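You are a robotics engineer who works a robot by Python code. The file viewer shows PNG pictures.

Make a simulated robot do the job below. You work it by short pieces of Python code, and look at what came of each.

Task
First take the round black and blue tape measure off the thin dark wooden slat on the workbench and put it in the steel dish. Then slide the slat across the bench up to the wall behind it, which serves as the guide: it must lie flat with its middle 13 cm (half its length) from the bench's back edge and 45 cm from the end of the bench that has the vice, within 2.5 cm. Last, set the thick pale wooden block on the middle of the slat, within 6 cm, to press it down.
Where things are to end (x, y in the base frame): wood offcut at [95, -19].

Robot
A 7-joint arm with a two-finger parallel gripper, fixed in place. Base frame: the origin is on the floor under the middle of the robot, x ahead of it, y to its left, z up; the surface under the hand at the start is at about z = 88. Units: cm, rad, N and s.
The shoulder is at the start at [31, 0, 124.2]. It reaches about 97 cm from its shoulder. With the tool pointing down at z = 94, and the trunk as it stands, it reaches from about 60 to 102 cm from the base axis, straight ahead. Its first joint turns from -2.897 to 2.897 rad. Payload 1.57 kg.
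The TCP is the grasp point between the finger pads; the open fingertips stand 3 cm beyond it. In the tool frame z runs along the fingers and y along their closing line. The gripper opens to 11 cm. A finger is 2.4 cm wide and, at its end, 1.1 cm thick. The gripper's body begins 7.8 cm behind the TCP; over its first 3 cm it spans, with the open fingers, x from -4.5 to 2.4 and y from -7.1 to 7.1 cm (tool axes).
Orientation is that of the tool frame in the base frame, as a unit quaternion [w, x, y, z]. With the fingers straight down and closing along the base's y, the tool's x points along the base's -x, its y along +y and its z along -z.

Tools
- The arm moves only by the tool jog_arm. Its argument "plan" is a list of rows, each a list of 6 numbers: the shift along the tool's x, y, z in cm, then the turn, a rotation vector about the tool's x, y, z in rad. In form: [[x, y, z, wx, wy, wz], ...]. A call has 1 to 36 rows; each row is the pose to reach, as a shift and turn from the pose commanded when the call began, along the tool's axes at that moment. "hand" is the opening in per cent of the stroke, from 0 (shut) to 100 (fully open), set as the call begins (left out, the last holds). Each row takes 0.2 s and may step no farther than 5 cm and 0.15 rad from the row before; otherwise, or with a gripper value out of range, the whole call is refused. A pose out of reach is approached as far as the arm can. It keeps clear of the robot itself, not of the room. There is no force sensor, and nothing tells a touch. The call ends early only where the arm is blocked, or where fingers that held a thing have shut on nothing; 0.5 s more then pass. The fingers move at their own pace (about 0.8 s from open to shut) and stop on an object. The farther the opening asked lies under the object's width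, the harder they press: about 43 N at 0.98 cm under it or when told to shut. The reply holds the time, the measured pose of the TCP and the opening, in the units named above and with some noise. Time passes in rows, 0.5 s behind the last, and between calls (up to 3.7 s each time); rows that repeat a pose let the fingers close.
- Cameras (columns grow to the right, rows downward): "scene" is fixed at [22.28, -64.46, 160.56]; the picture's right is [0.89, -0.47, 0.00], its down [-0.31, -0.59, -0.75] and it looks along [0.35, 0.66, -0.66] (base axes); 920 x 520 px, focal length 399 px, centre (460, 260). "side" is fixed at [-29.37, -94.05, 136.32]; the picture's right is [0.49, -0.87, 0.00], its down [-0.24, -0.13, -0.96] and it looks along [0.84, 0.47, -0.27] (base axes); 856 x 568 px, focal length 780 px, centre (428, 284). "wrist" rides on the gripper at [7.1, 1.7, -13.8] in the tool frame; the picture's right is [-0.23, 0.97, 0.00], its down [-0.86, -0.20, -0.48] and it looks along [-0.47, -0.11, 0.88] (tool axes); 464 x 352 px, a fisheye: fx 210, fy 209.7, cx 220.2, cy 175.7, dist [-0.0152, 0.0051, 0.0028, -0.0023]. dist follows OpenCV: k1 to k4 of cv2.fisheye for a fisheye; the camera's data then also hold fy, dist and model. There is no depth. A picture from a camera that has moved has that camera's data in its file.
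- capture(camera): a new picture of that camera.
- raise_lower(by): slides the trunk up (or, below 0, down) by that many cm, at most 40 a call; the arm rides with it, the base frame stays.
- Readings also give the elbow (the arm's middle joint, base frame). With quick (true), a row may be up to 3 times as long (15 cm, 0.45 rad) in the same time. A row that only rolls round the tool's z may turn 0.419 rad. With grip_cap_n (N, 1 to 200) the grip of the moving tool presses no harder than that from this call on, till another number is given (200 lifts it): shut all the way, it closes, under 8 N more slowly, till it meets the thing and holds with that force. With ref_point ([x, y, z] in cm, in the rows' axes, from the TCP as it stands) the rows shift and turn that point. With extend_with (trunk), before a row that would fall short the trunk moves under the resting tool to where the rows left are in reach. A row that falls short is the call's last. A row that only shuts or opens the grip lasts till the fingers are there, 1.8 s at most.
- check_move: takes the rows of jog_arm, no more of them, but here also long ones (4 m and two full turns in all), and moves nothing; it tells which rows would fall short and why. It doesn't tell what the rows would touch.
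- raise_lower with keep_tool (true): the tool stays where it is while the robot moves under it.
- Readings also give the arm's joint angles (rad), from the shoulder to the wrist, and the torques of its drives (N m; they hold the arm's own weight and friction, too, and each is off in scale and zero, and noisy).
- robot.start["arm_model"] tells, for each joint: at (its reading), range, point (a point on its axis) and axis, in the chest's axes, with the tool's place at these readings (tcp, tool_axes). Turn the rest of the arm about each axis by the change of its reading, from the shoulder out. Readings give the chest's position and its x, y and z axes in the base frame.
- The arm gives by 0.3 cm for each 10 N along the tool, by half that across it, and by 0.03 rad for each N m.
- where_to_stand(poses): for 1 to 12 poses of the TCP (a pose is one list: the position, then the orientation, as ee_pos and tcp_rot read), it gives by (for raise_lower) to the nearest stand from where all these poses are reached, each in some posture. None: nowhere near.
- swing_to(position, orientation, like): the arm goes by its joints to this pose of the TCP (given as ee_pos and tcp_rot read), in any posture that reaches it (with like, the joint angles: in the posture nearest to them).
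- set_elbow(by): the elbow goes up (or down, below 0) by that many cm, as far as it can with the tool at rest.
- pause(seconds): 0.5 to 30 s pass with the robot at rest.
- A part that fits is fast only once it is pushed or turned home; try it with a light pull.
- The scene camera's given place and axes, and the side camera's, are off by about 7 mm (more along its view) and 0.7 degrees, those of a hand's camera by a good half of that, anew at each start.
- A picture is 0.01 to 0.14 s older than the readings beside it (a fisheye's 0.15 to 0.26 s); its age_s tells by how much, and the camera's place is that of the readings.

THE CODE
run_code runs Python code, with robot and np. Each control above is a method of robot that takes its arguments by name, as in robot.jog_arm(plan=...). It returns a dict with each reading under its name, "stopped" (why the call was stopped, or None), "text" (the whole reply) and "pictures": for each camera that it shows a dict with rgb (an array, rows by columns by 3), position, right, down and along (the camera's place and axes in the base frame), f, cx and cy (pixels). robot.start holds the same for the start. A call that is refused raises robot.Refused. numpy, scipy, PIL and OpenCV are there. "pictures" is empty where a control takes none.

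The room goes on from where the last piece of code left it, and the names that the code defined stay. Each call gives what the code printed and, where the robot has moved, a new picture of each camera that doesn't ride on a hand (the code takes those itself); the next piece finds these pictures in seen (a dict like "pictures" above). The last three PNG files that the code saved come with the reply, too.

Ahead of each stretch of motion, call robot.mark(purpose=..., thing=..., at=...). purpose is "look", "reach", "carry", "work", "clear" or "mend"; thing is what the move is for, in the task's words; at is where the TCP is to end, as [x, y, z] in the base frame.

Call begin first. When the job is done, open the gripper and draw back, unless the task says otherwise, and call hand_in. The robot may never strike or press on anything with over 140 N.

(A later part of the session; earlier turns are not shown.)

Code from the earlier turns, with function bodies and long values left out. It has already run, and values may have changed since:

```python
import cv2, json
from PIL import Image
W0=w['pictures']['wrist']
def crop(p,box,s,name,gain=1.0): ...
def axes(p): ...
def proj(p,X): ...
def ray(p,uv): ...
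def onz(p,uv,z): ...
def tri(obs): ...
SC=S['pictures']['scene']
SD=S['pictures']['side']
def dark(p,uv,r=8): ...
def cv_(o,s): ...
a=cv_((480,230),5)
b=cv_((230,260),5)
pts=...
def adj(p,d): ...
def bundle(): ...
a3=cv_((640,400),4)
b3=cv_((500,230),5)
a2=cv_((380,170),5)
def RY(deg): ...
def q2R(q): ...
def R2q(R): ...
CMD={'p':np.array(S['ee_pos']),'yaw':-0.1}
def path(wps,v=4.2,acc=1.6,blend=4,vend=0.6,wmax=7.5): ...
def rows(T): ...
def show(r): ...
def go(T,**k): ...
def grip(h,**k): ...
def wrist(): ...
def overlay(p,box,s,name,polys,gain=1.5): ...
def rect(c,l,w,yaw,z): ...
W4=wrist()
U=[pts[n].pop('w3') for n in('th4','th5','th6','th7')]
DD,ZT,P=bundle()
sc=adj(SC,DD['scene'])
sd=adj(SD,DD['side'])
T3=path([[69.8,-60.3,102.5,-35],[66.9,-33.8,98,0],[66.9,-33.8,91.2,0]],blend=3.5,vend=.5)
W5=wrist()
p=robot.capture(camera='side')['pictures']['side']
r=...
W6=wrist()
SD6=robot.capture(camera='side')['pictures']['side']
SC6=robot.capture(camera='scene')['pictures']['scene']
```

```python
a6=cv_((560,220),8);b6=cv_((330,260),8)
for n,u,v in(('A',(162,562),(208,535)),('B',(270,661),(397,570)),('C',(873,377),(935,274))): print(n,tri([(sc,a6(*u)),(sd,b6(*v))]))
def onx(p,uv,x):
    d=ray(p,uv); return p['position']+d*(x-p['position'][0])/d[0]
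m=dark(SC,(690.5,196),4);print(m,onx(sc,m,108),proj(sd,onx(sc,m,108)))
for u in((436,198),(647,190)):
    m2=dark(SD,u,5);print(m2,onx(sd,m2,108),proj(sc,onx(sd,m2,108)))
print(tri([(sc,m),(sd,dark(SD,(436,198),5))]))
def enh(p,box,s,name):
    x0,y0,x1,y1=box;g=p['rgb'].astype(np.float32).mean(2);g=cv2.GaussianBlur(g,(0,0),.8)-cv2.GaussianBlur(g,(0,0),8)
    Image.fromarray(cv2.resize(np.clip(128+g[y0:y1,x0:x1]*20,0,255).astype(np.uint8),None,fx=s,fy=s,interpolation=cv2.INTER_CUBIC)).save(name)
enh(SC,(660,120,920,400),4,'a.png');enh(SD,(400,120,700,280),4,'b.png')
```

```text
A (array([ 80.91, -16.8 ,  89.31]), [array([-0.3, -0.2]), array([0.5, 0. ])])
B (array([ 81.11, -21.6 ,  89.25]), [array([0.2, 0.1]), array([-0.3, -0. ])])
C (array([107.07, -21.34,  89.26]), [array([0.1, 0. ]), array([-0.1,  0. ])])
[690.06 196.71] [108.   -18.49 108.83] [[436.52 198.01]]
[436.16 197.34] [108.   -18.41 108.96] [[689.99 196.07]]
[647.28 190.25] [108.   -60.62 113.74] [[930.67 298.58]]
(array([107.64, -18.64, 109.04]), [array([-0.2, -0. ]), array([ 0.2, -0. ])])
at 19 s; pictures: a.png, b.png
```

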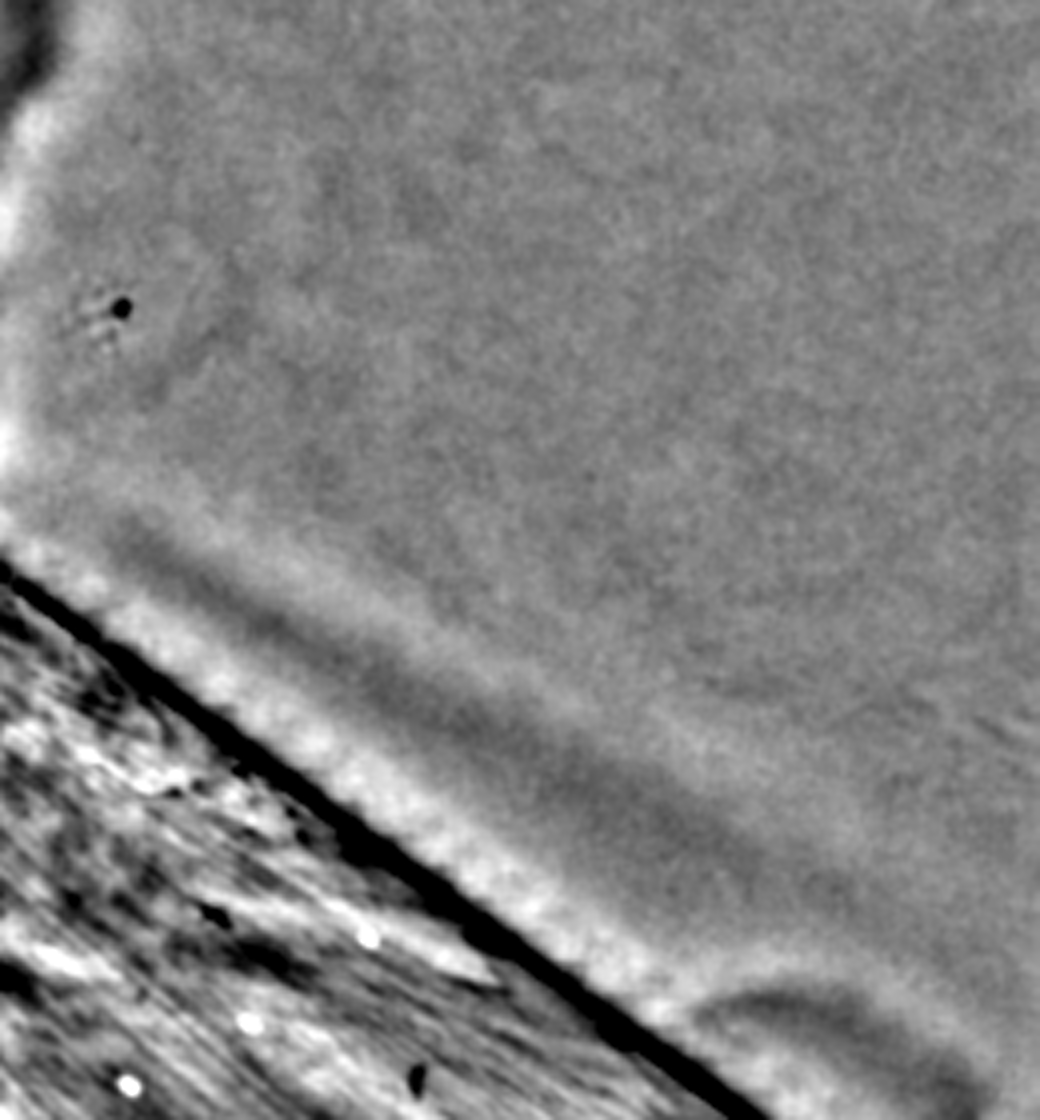

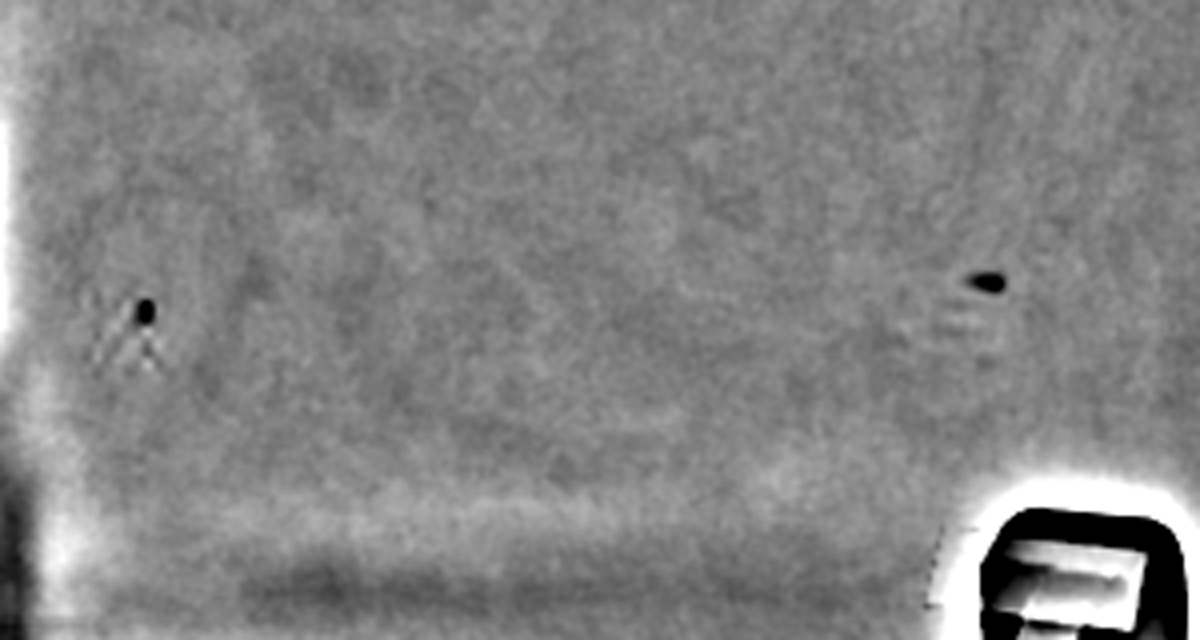

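```python
robot.mark(purpose='work',thing='thin dark wooden slat',at=[95.1,-19,91.2])
r=go(np.array([[94.75,-19,91.1,0],[94.98,-19.03,91.1,0],[95.15,-19.05,91.1,0]]))
W7=wrist();overlay(adj(W7,DD['wrist']),(0,0,464,352),2,'w.png',[rect([95,-19],26,5,0,89.1)],1.3)
SD7=robot.capture(camera='side')['pictures']['side'];crop(SD7,(330,260,470,360),8,'b.png',1.6)
SC7=robot.capture(camera='scene')['pictures']['scene'];crop(SC7,(560,220,700,330),8,'a.png',1.6)
```

```text
t 19.8 stopped None pos [94.89, -18.89, 91.3] rot [ 0.23  0.57 -0.11] gap 4.99 
 q [-0.168, 1.452, 1.616, 0.967, -1.503, -1.475, -0.805] 
 tau [-1.47, 24.75, -6.71, 0.29, 1.49, 1.24, 0.35] elbow [68.9, 2.63, 119.3] chest [31.04, 0.03, 124.0]
at 20 s; pictures: scene, side, w.png, b.png, a.png
```

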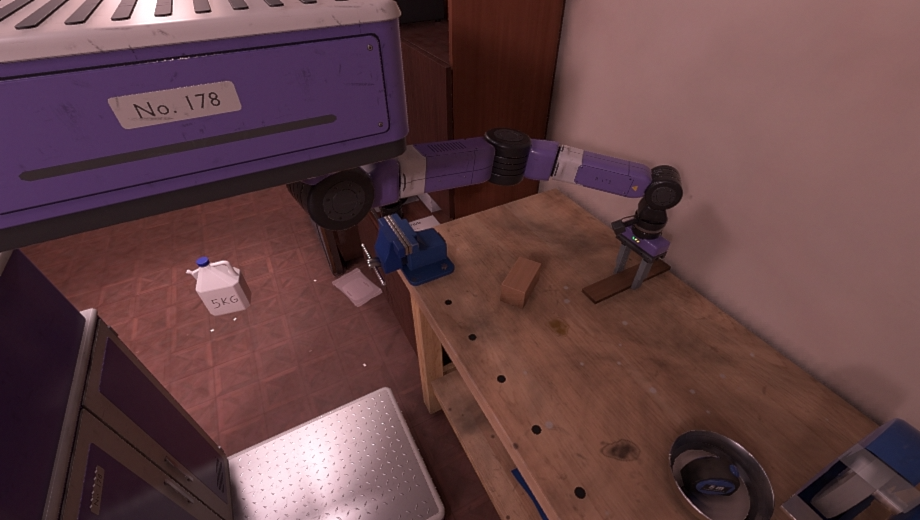

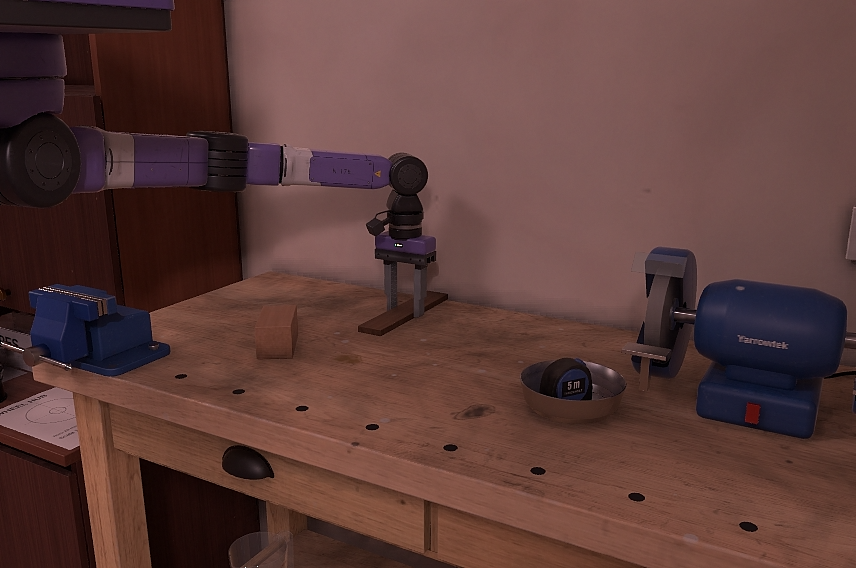

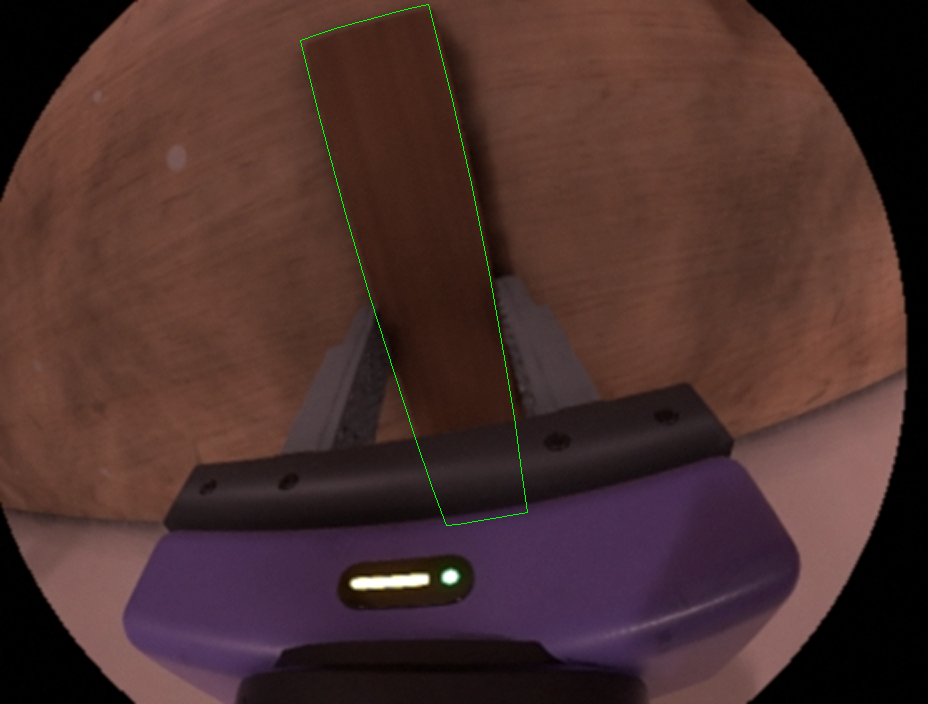

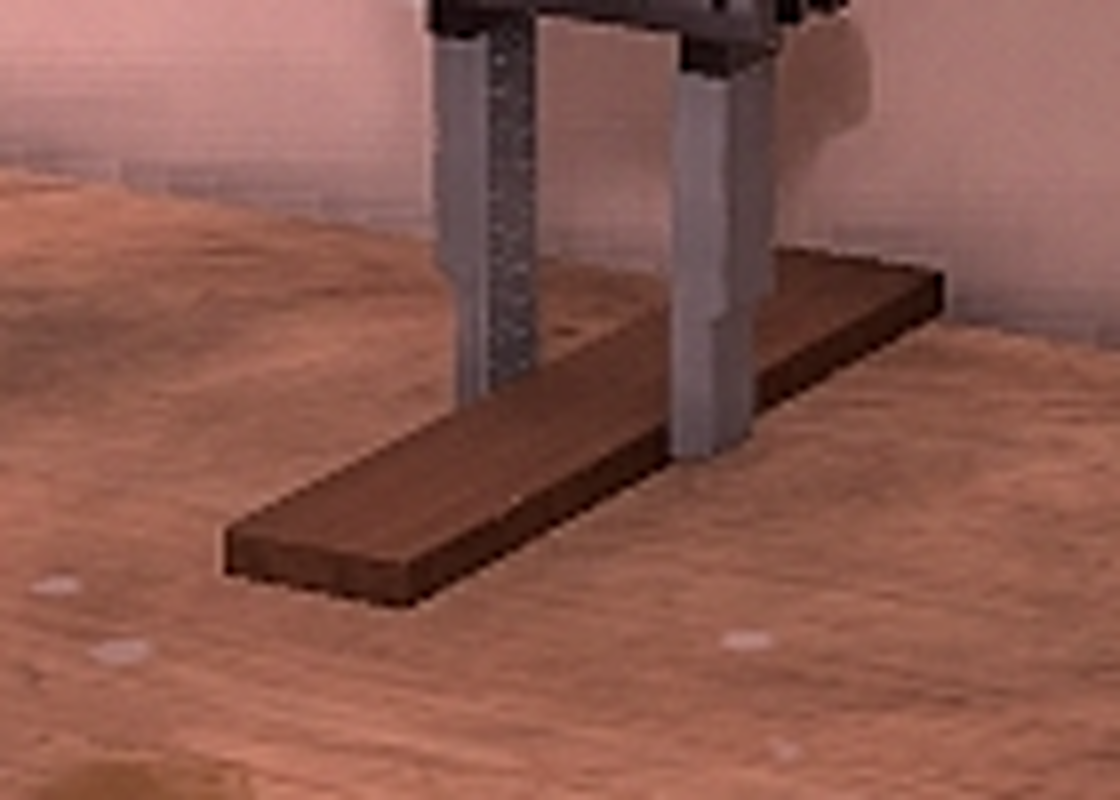

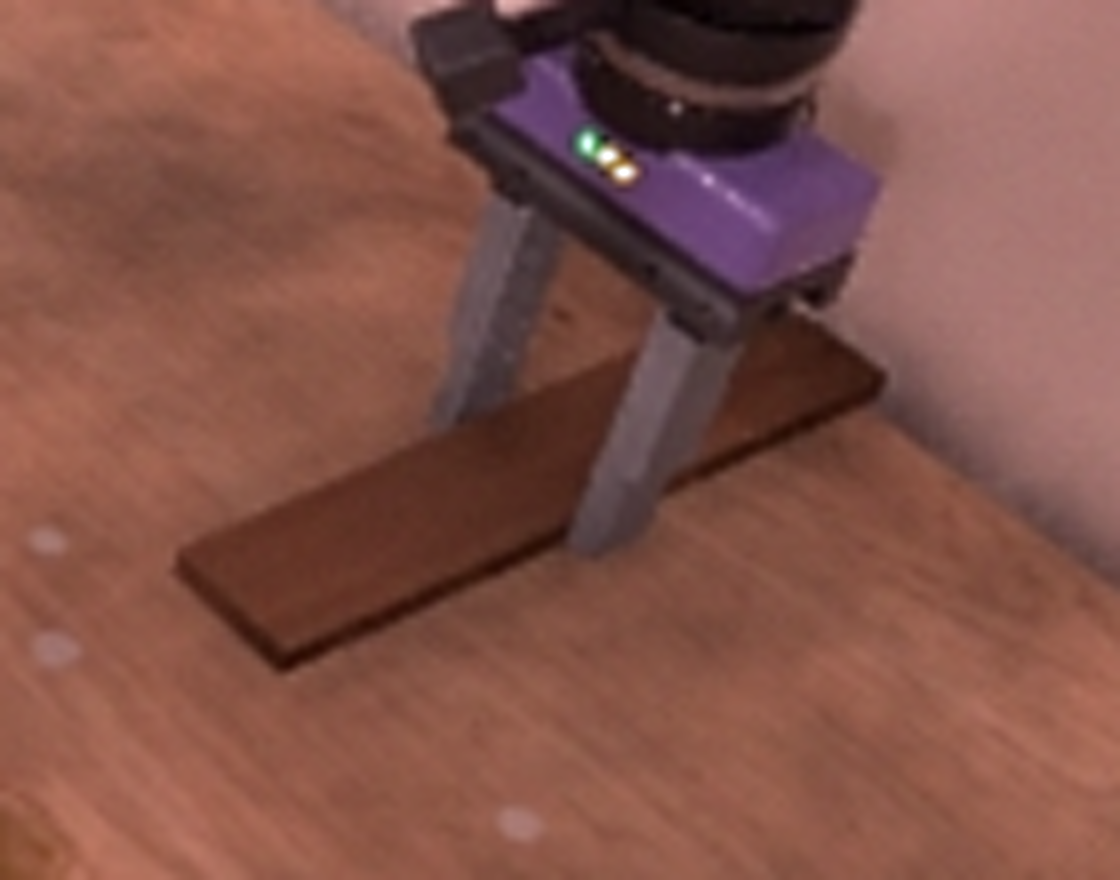

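```python
bc=np.mean([P[k] for k in('bNL','bNR','bFR','bFL')],0);d=P['bFR']+P['bFL']-P['bNL']-P['bNR'];by=np.degrees(np.arctan2(d[1],d[0]));print(bc,by)
T5=path([[95.1,-19.05,97.5,0],[bc[0]+.05,bc[1],101,by],[bc[0]+.05,bc[1],92.6,by]],blend=3.5,vend=.55);print(T5)
ck=robot.check_move(plan=rows(T5))['text'];print(ck)
robot.mark(purpose='clear',thing='thin dark wooden slat',at=[95.1,-19,91.2])
r=grip(85)
if 'every row' in ck:
    robot.mark(purpose='reach',thing='thick pale wooden block',at=[float(bc[0]),float(bc[1]),92.8])
    r=go(T5)
W8=wrist();overlay(adj(W8,DD['wrist']),(0,0,464,352),2,'w.png',[[P[k] for k in('bNL','bNR','bFR','bFL')]],1.3)
SC8=robot.capture(camera='scene')['pictures']['scene'];overlay(adj(SC8,DD['scene']),(560,220,700,330),8,'a.png',[rect([95,-19],26,5,0,89.1)])
SD8=robot.capture(camera='side')['pictures']['side'];overlay(adj(SD8,DD['side']),(230,250,470,370),5,'b.png',[rect([95,-19],26,5,0,89.1)])
```

```text
[68.76 -8.75 93.63] 34.04877537028602
[[ 95.14 -19.05  92.11   0.  ]
 [ 95.11 -19.05  94.57   0.01]
 [ 93.29 -18.34  97.53   2.35]
 [ 89.64 -16.91  98.23   7.08]
 [ 85.94 -15.46  98.72  11.86]
 [ 82.25 -14.02  99.21  16.64]
 [ 78.55 -12.57  99.7   21.43]
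 [ 74.96 -11.16 100.18  26.09]
 [ 71.79  -9.92 100.59  30.19]
 [ 69.33  -8.96  99.67  33.37]
 [ 68.81  -8.75  97.35  34.05]
 [ 68.81  -8.75  95.41  34.05]
 [ 68.81  -8.75  93.98  34.05]
 [ 68.81  -8.75  93.04  34.05]
 [ 68.81  -8.75  92.6   34.05]]
every row is in reach
t 20.6 stopped None pos [95.15, -18.97, 91.11] rot [-0.34  0.    0.11] gap 9.42 
 q [-0.169, 1.45, 1.614, 0.967, -1.497, -1.463, -0.805] 
 tau [-0.45, 23.49, -5.7, 2.2, 0.46, -0.3, 0.15] elbow [69.2, 2.84, 119.59] chest [31.08, 0.02, 123.99]
t 24.0 stopped None pos [68.83, -8.82, 92.73] rot [ 0.    0.   34.19] gap 9.42 
 q [-0.789, 1.424, 1.703, 2.208, -1.372, -1.552, -2.026] 
 tau [-1.31, 15.06, -7.37, 2.92, 0.43, -0.31, 0.19] elbow [60.22, 24.22, 118.55] chest [31.05, -0.03, 124.58]
at 24 s; pictures: scene, side, w.png, a.png, b.png
```

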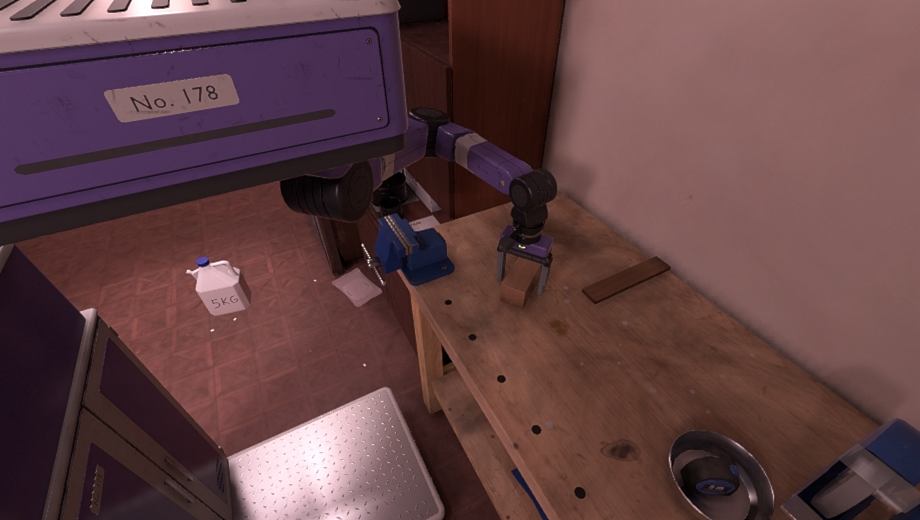

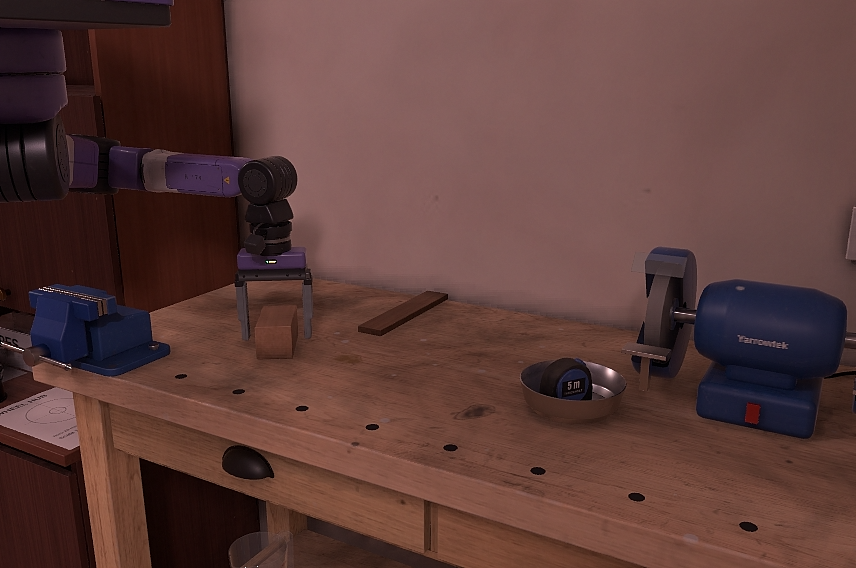

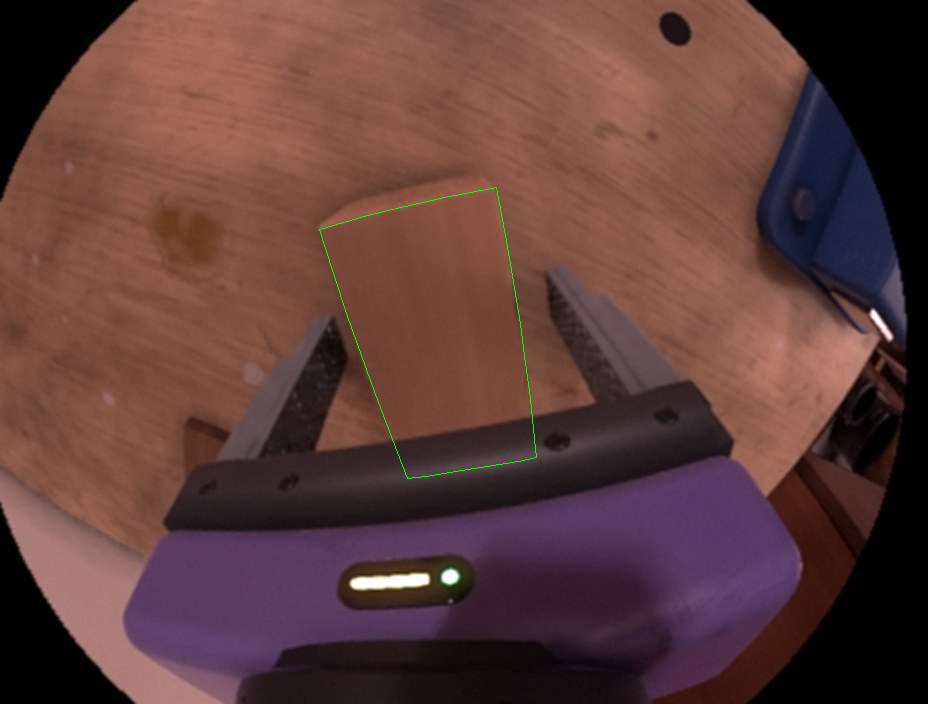

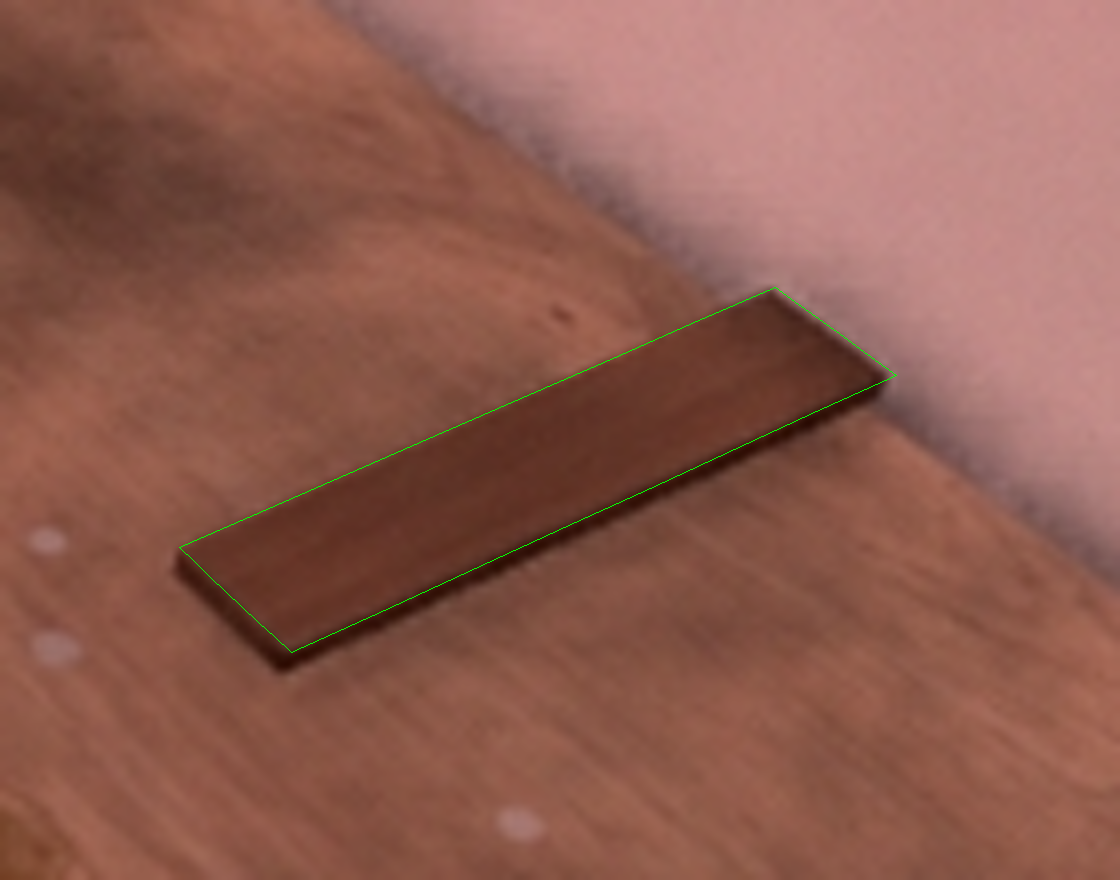

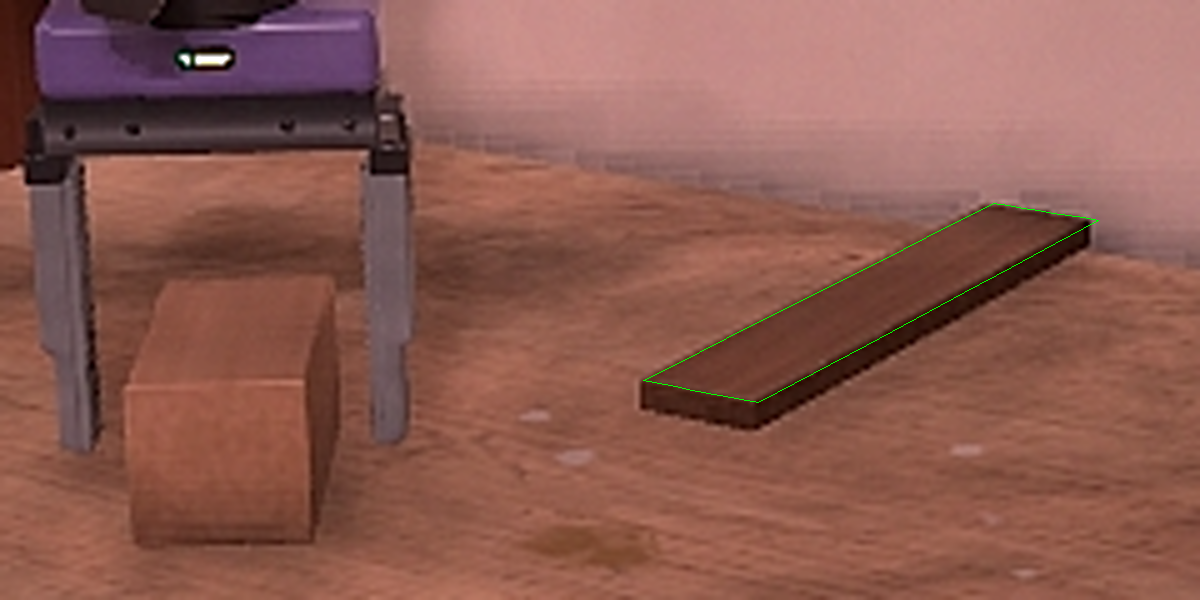

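```python
r=grip(0,grip_cap_n=25)
if 5.2<r['finger_gap']<6.3:
    T6=path([[CMD['p'][0],CMD['p'][1],98.3,by],[94.8,-19.05,98.8,0],[94.8,-19.05,93.78,0]],blend=3,vend=.42);print(T6)
    robot.mark(purpose='carry',thing='thick pale wooden block',at=[94.8,-19,93.9])
    r=go(T6)
W9=wrist();crop(W9,(0,0,464,352),2,'w.png',1.4)
SC9=robot.capture(camera='scene')['pictures']['scene'];crop(SC9,(560,220,700,330),8,'a.png',1.6)
SD9=robot.capture(camera='side')['pictures']['side'];crop(SD9,(330,260,470,360),8,'b.png',1.6)
```

```text
t 26.2 stopped None pos [68.84, -8.81, 92.75] rot [-0.08  0.14 34.19] gap 5.98 
 q [-0.791, 1.422, 1.702, 2.206, -1.375, -1.552, -2.023] 
 tau [-0.41, 14.23, -7.14, 3.08, 0.12, -0.1, 0.19] elbow [60.31, 23.99, 118.56] chest [31.05, -0.03, 124.58]
[[ 68.81  -8.75  93.62  34.05]
 [ 68.85  -8.77  96.11  33.99]
 [ 71.32  -9.74  98.34  30.76]
 [ 75.06 -11.23  98.42  25.87]
 [ 78.8  -12.71  98.49  20.97]
 [ 82.38 -14.13  98.56  16.28]
 [ 85.6  -15.4   98.62  12.05]
 [ 88.46 -16.54  98.68   8.3 ]
 [ 90.97 -17.53  98.73   5.02]
 [ 93.11 -18.38  98.64   2.21]
 [ 94.54 -18.95  97.58   0.35]
 [ 94.8  -19.05  96.09   0.  ]
 [ 94.8  -19.05  94.93   0.  ]
 [ 94.8  -19.05  94.16   0.  ]
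 [ 94.8  -19.05  93.78   0.  ]]
t 29.5 stopped None pos [94.8, -19.28, 94.09] rot [0.   0.23 0.  ] gap 5.98 
 q [-0.178, 1.463, 1.564, 1.0, -1.477, -1.52, -0.826] 
 tau [-0.27, 22.29, -5.79, 2.38, 0.33, 0.2, 0.2] elbow [69.14, 2.87, 120.41] chest [31.06, -0.07, 124.59]
at 30 s; pictures: scene, side, w.png, a.png, b.png
```

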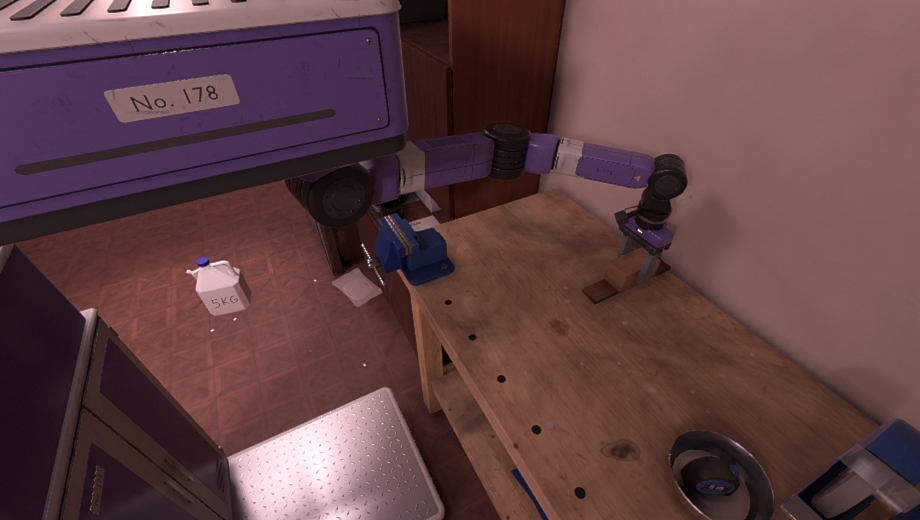

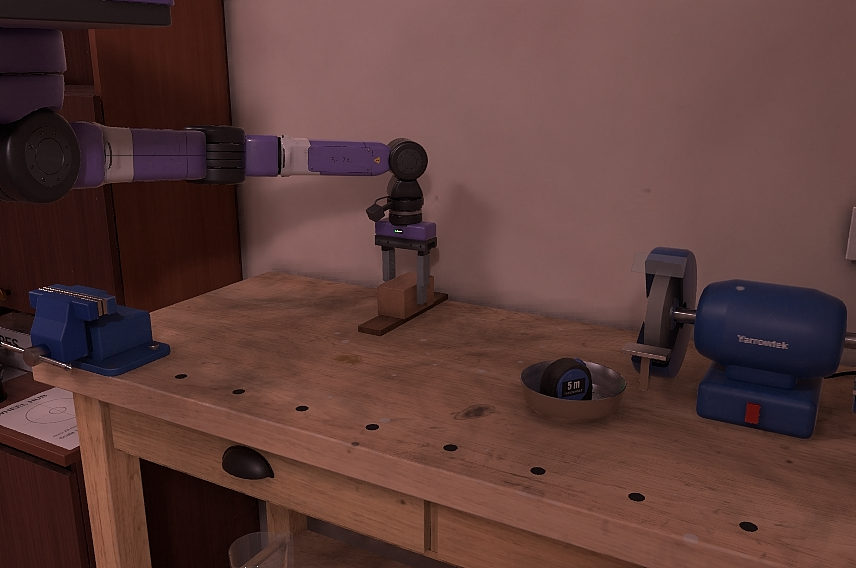

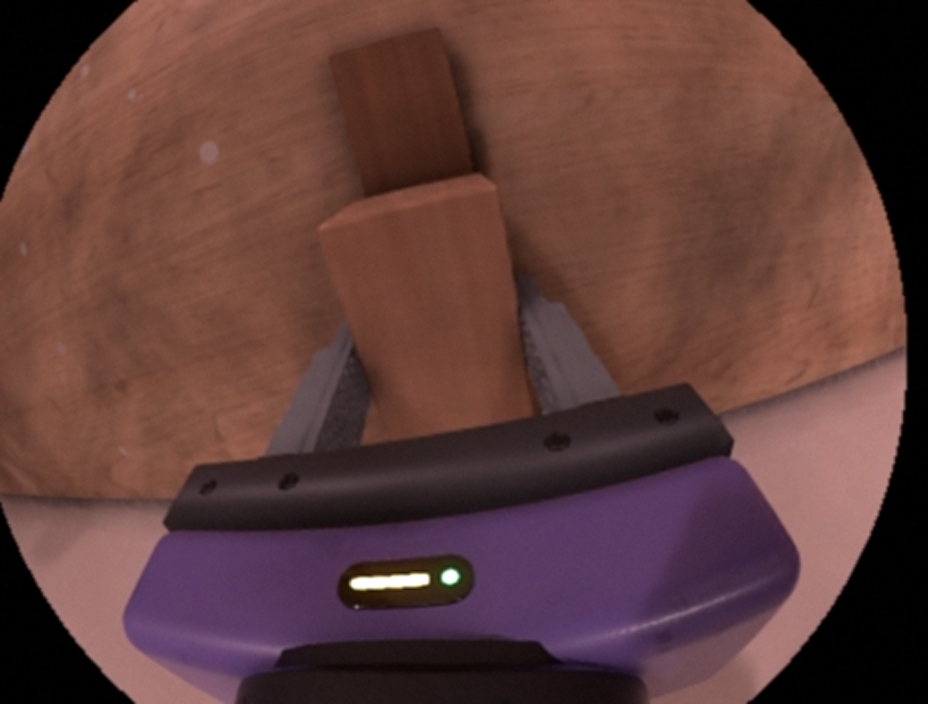

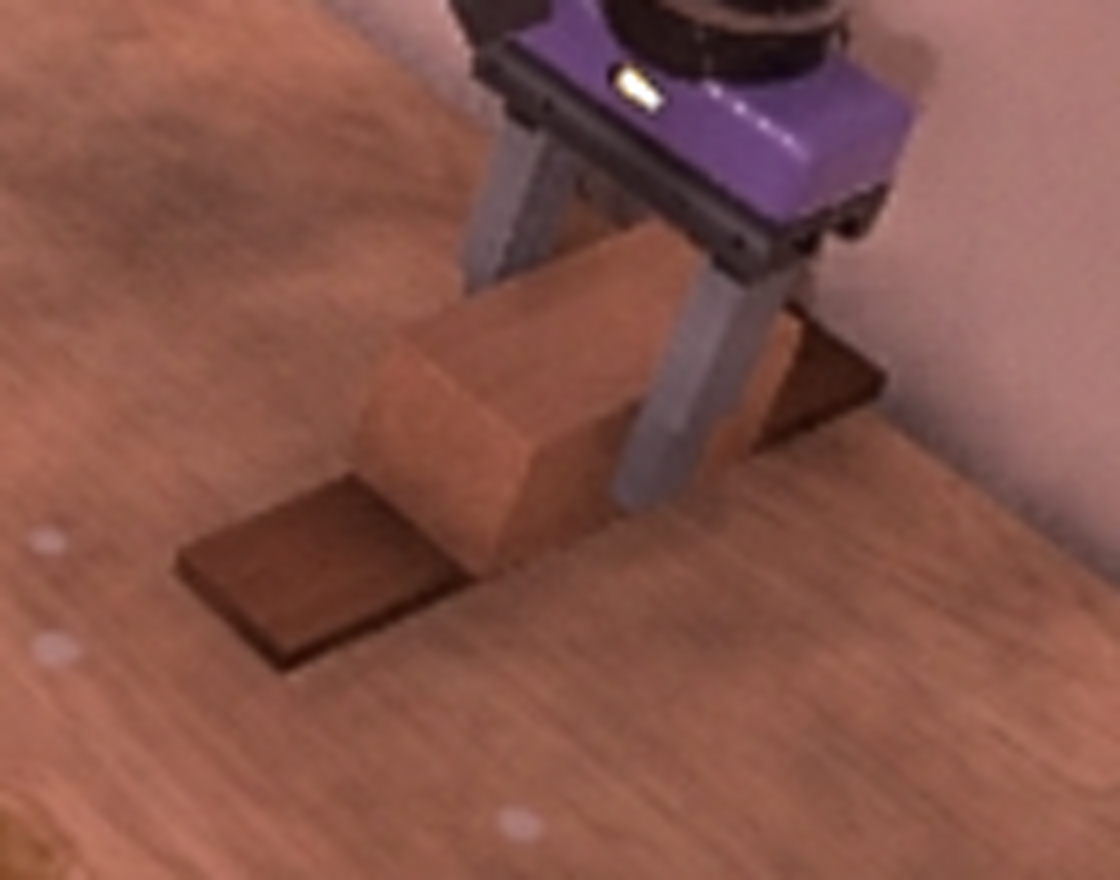

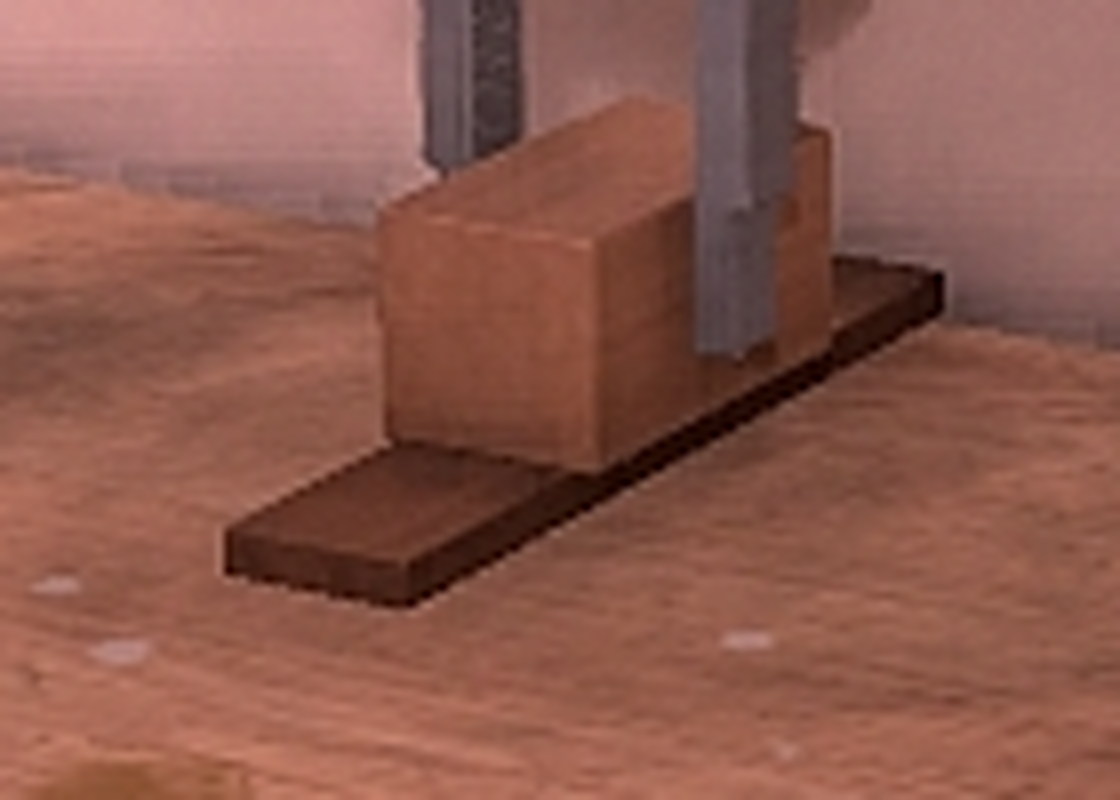

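```python
robot.mark(purpose='clear',thing='thick pale wooden block',at=[86,-19,110])
r=grip(100)
T7=path([[94.8,-19.05,102,0],[86,-19.05,110,0]],blend=4,vend=.9)
r=go(T7)
W10=wrist();overlay(adj(W10,DD['wrist']),(0,0,464,352),2,'w.png',[rect([95,-19],26,5,0,89.1)],1.4)
SC10=robot.capture(camera='scene')['pictures']['scene'];crop(SC10,(560,220,700,330),8,'a.png',1.6)
SD10=robot.capture(camera='side')['pictures']['side'];overlay(adj(SD10,DD['side']),(330,250,650,440),4,'b.png',[rect([95,-19],26,5,0,89.1),rect([95,-19],11.3,6,0,94.85)],1.6)
```

```text
t 31.1 stopped None pos [94.68, -19.25, 93.81] rot [0.   0.34 0.  ] gap 10.95 
 q [-0.178, 1.459, 1.564, 1.0, -1.477, -1.52, -0.824] 
 tau [-1.63, 24.17, -6.7, 1.99, 0.31, -0.5, 0.2] elbow [68.69, 3.14, 120.44] chest [31.07, -0.03, 124.51]
t 33.2 stopped None pos [85.91, -18.95, 110.15] rot [-0.11  0.    0.  ] gap 10.95 
 q [-0.349, 1.67, 1.424, 1.457, -1.655, -1.724, -1.122] 
 tau [-0.5, 20.55, -7.81, 1.3, 0.19, -0.53, 0.24] elbow [68.19, 9.42, 129.12] chest [31.07, -0.01, 124.49]
at 33 s; pictures: scene, side, w.png, a.png, b.png
```

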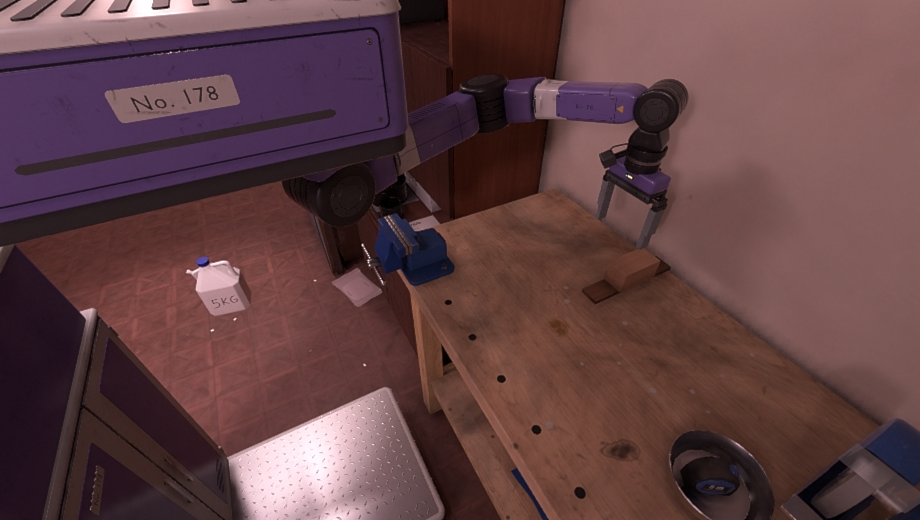

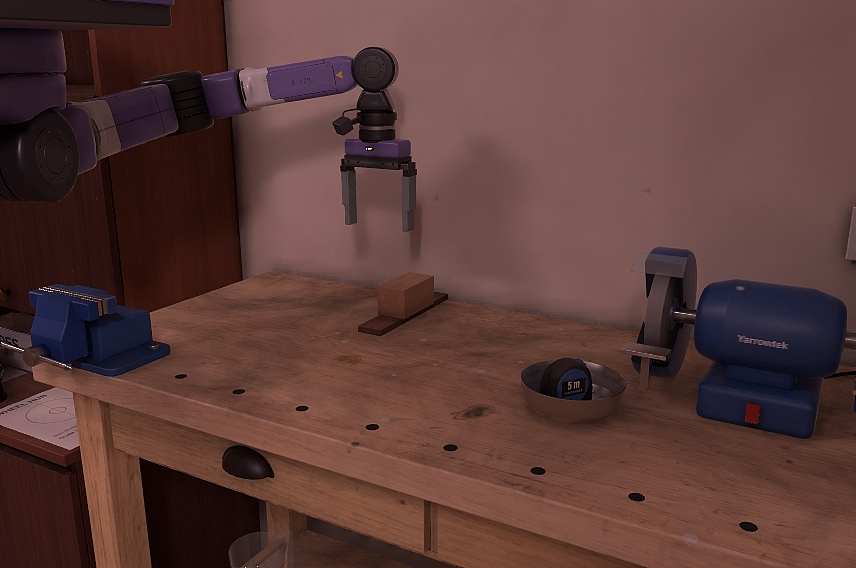

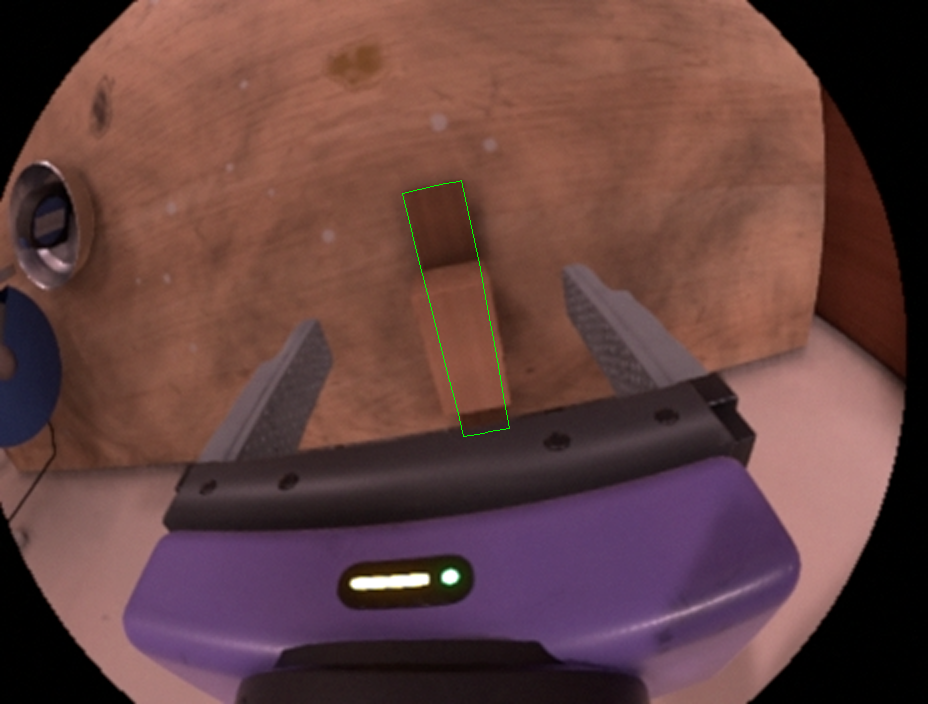

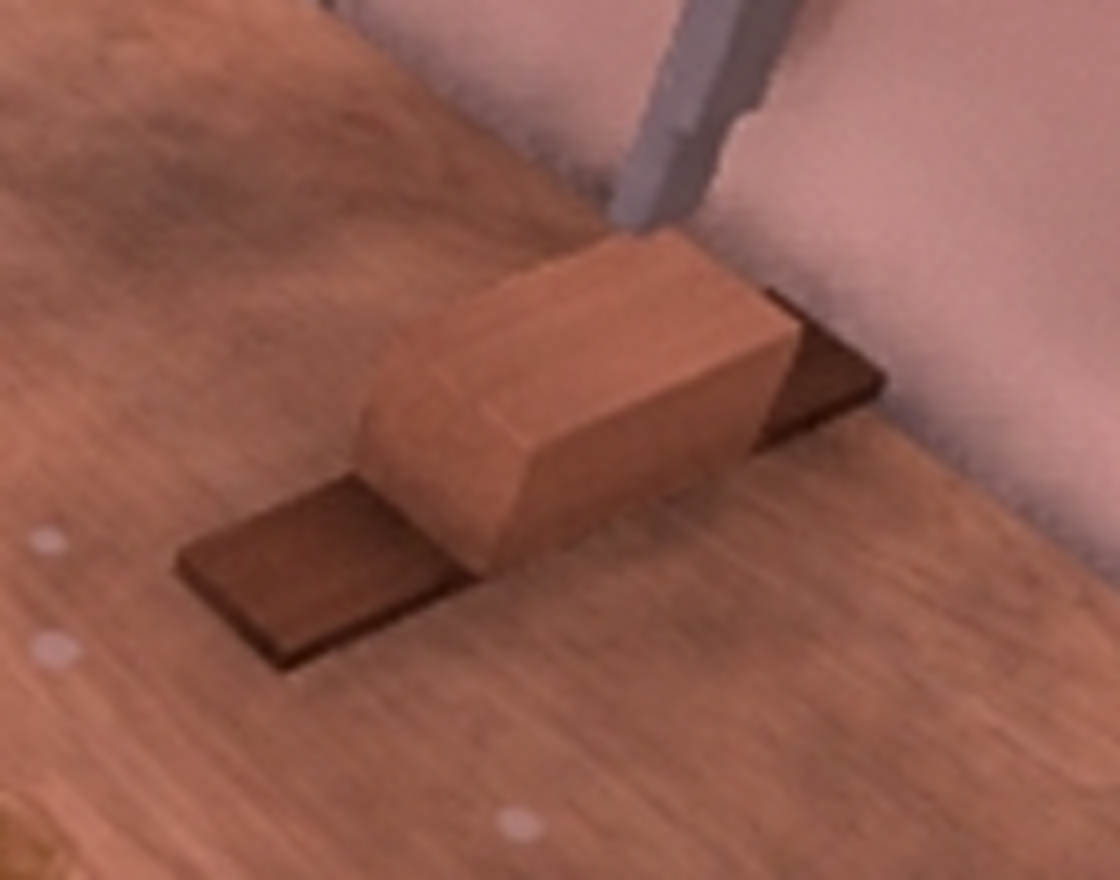

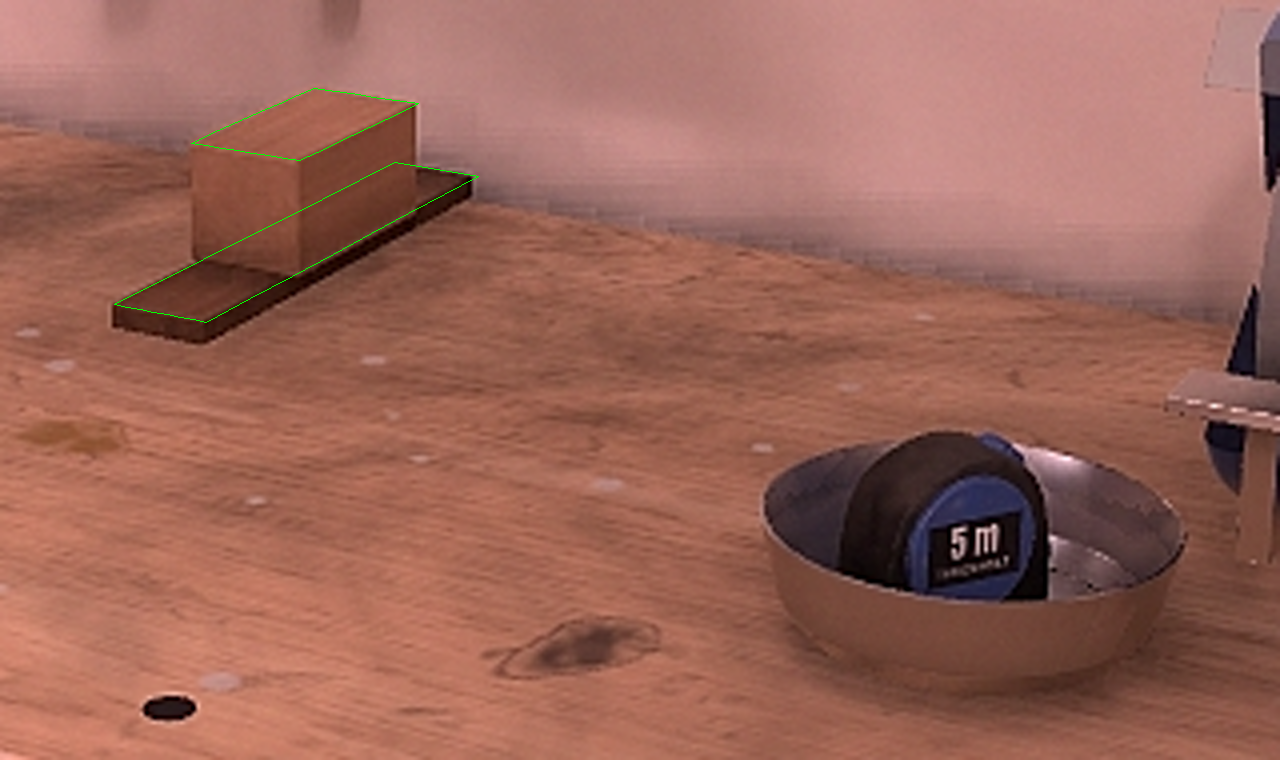

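Request:
hand_in()

```text
Handed in.
```

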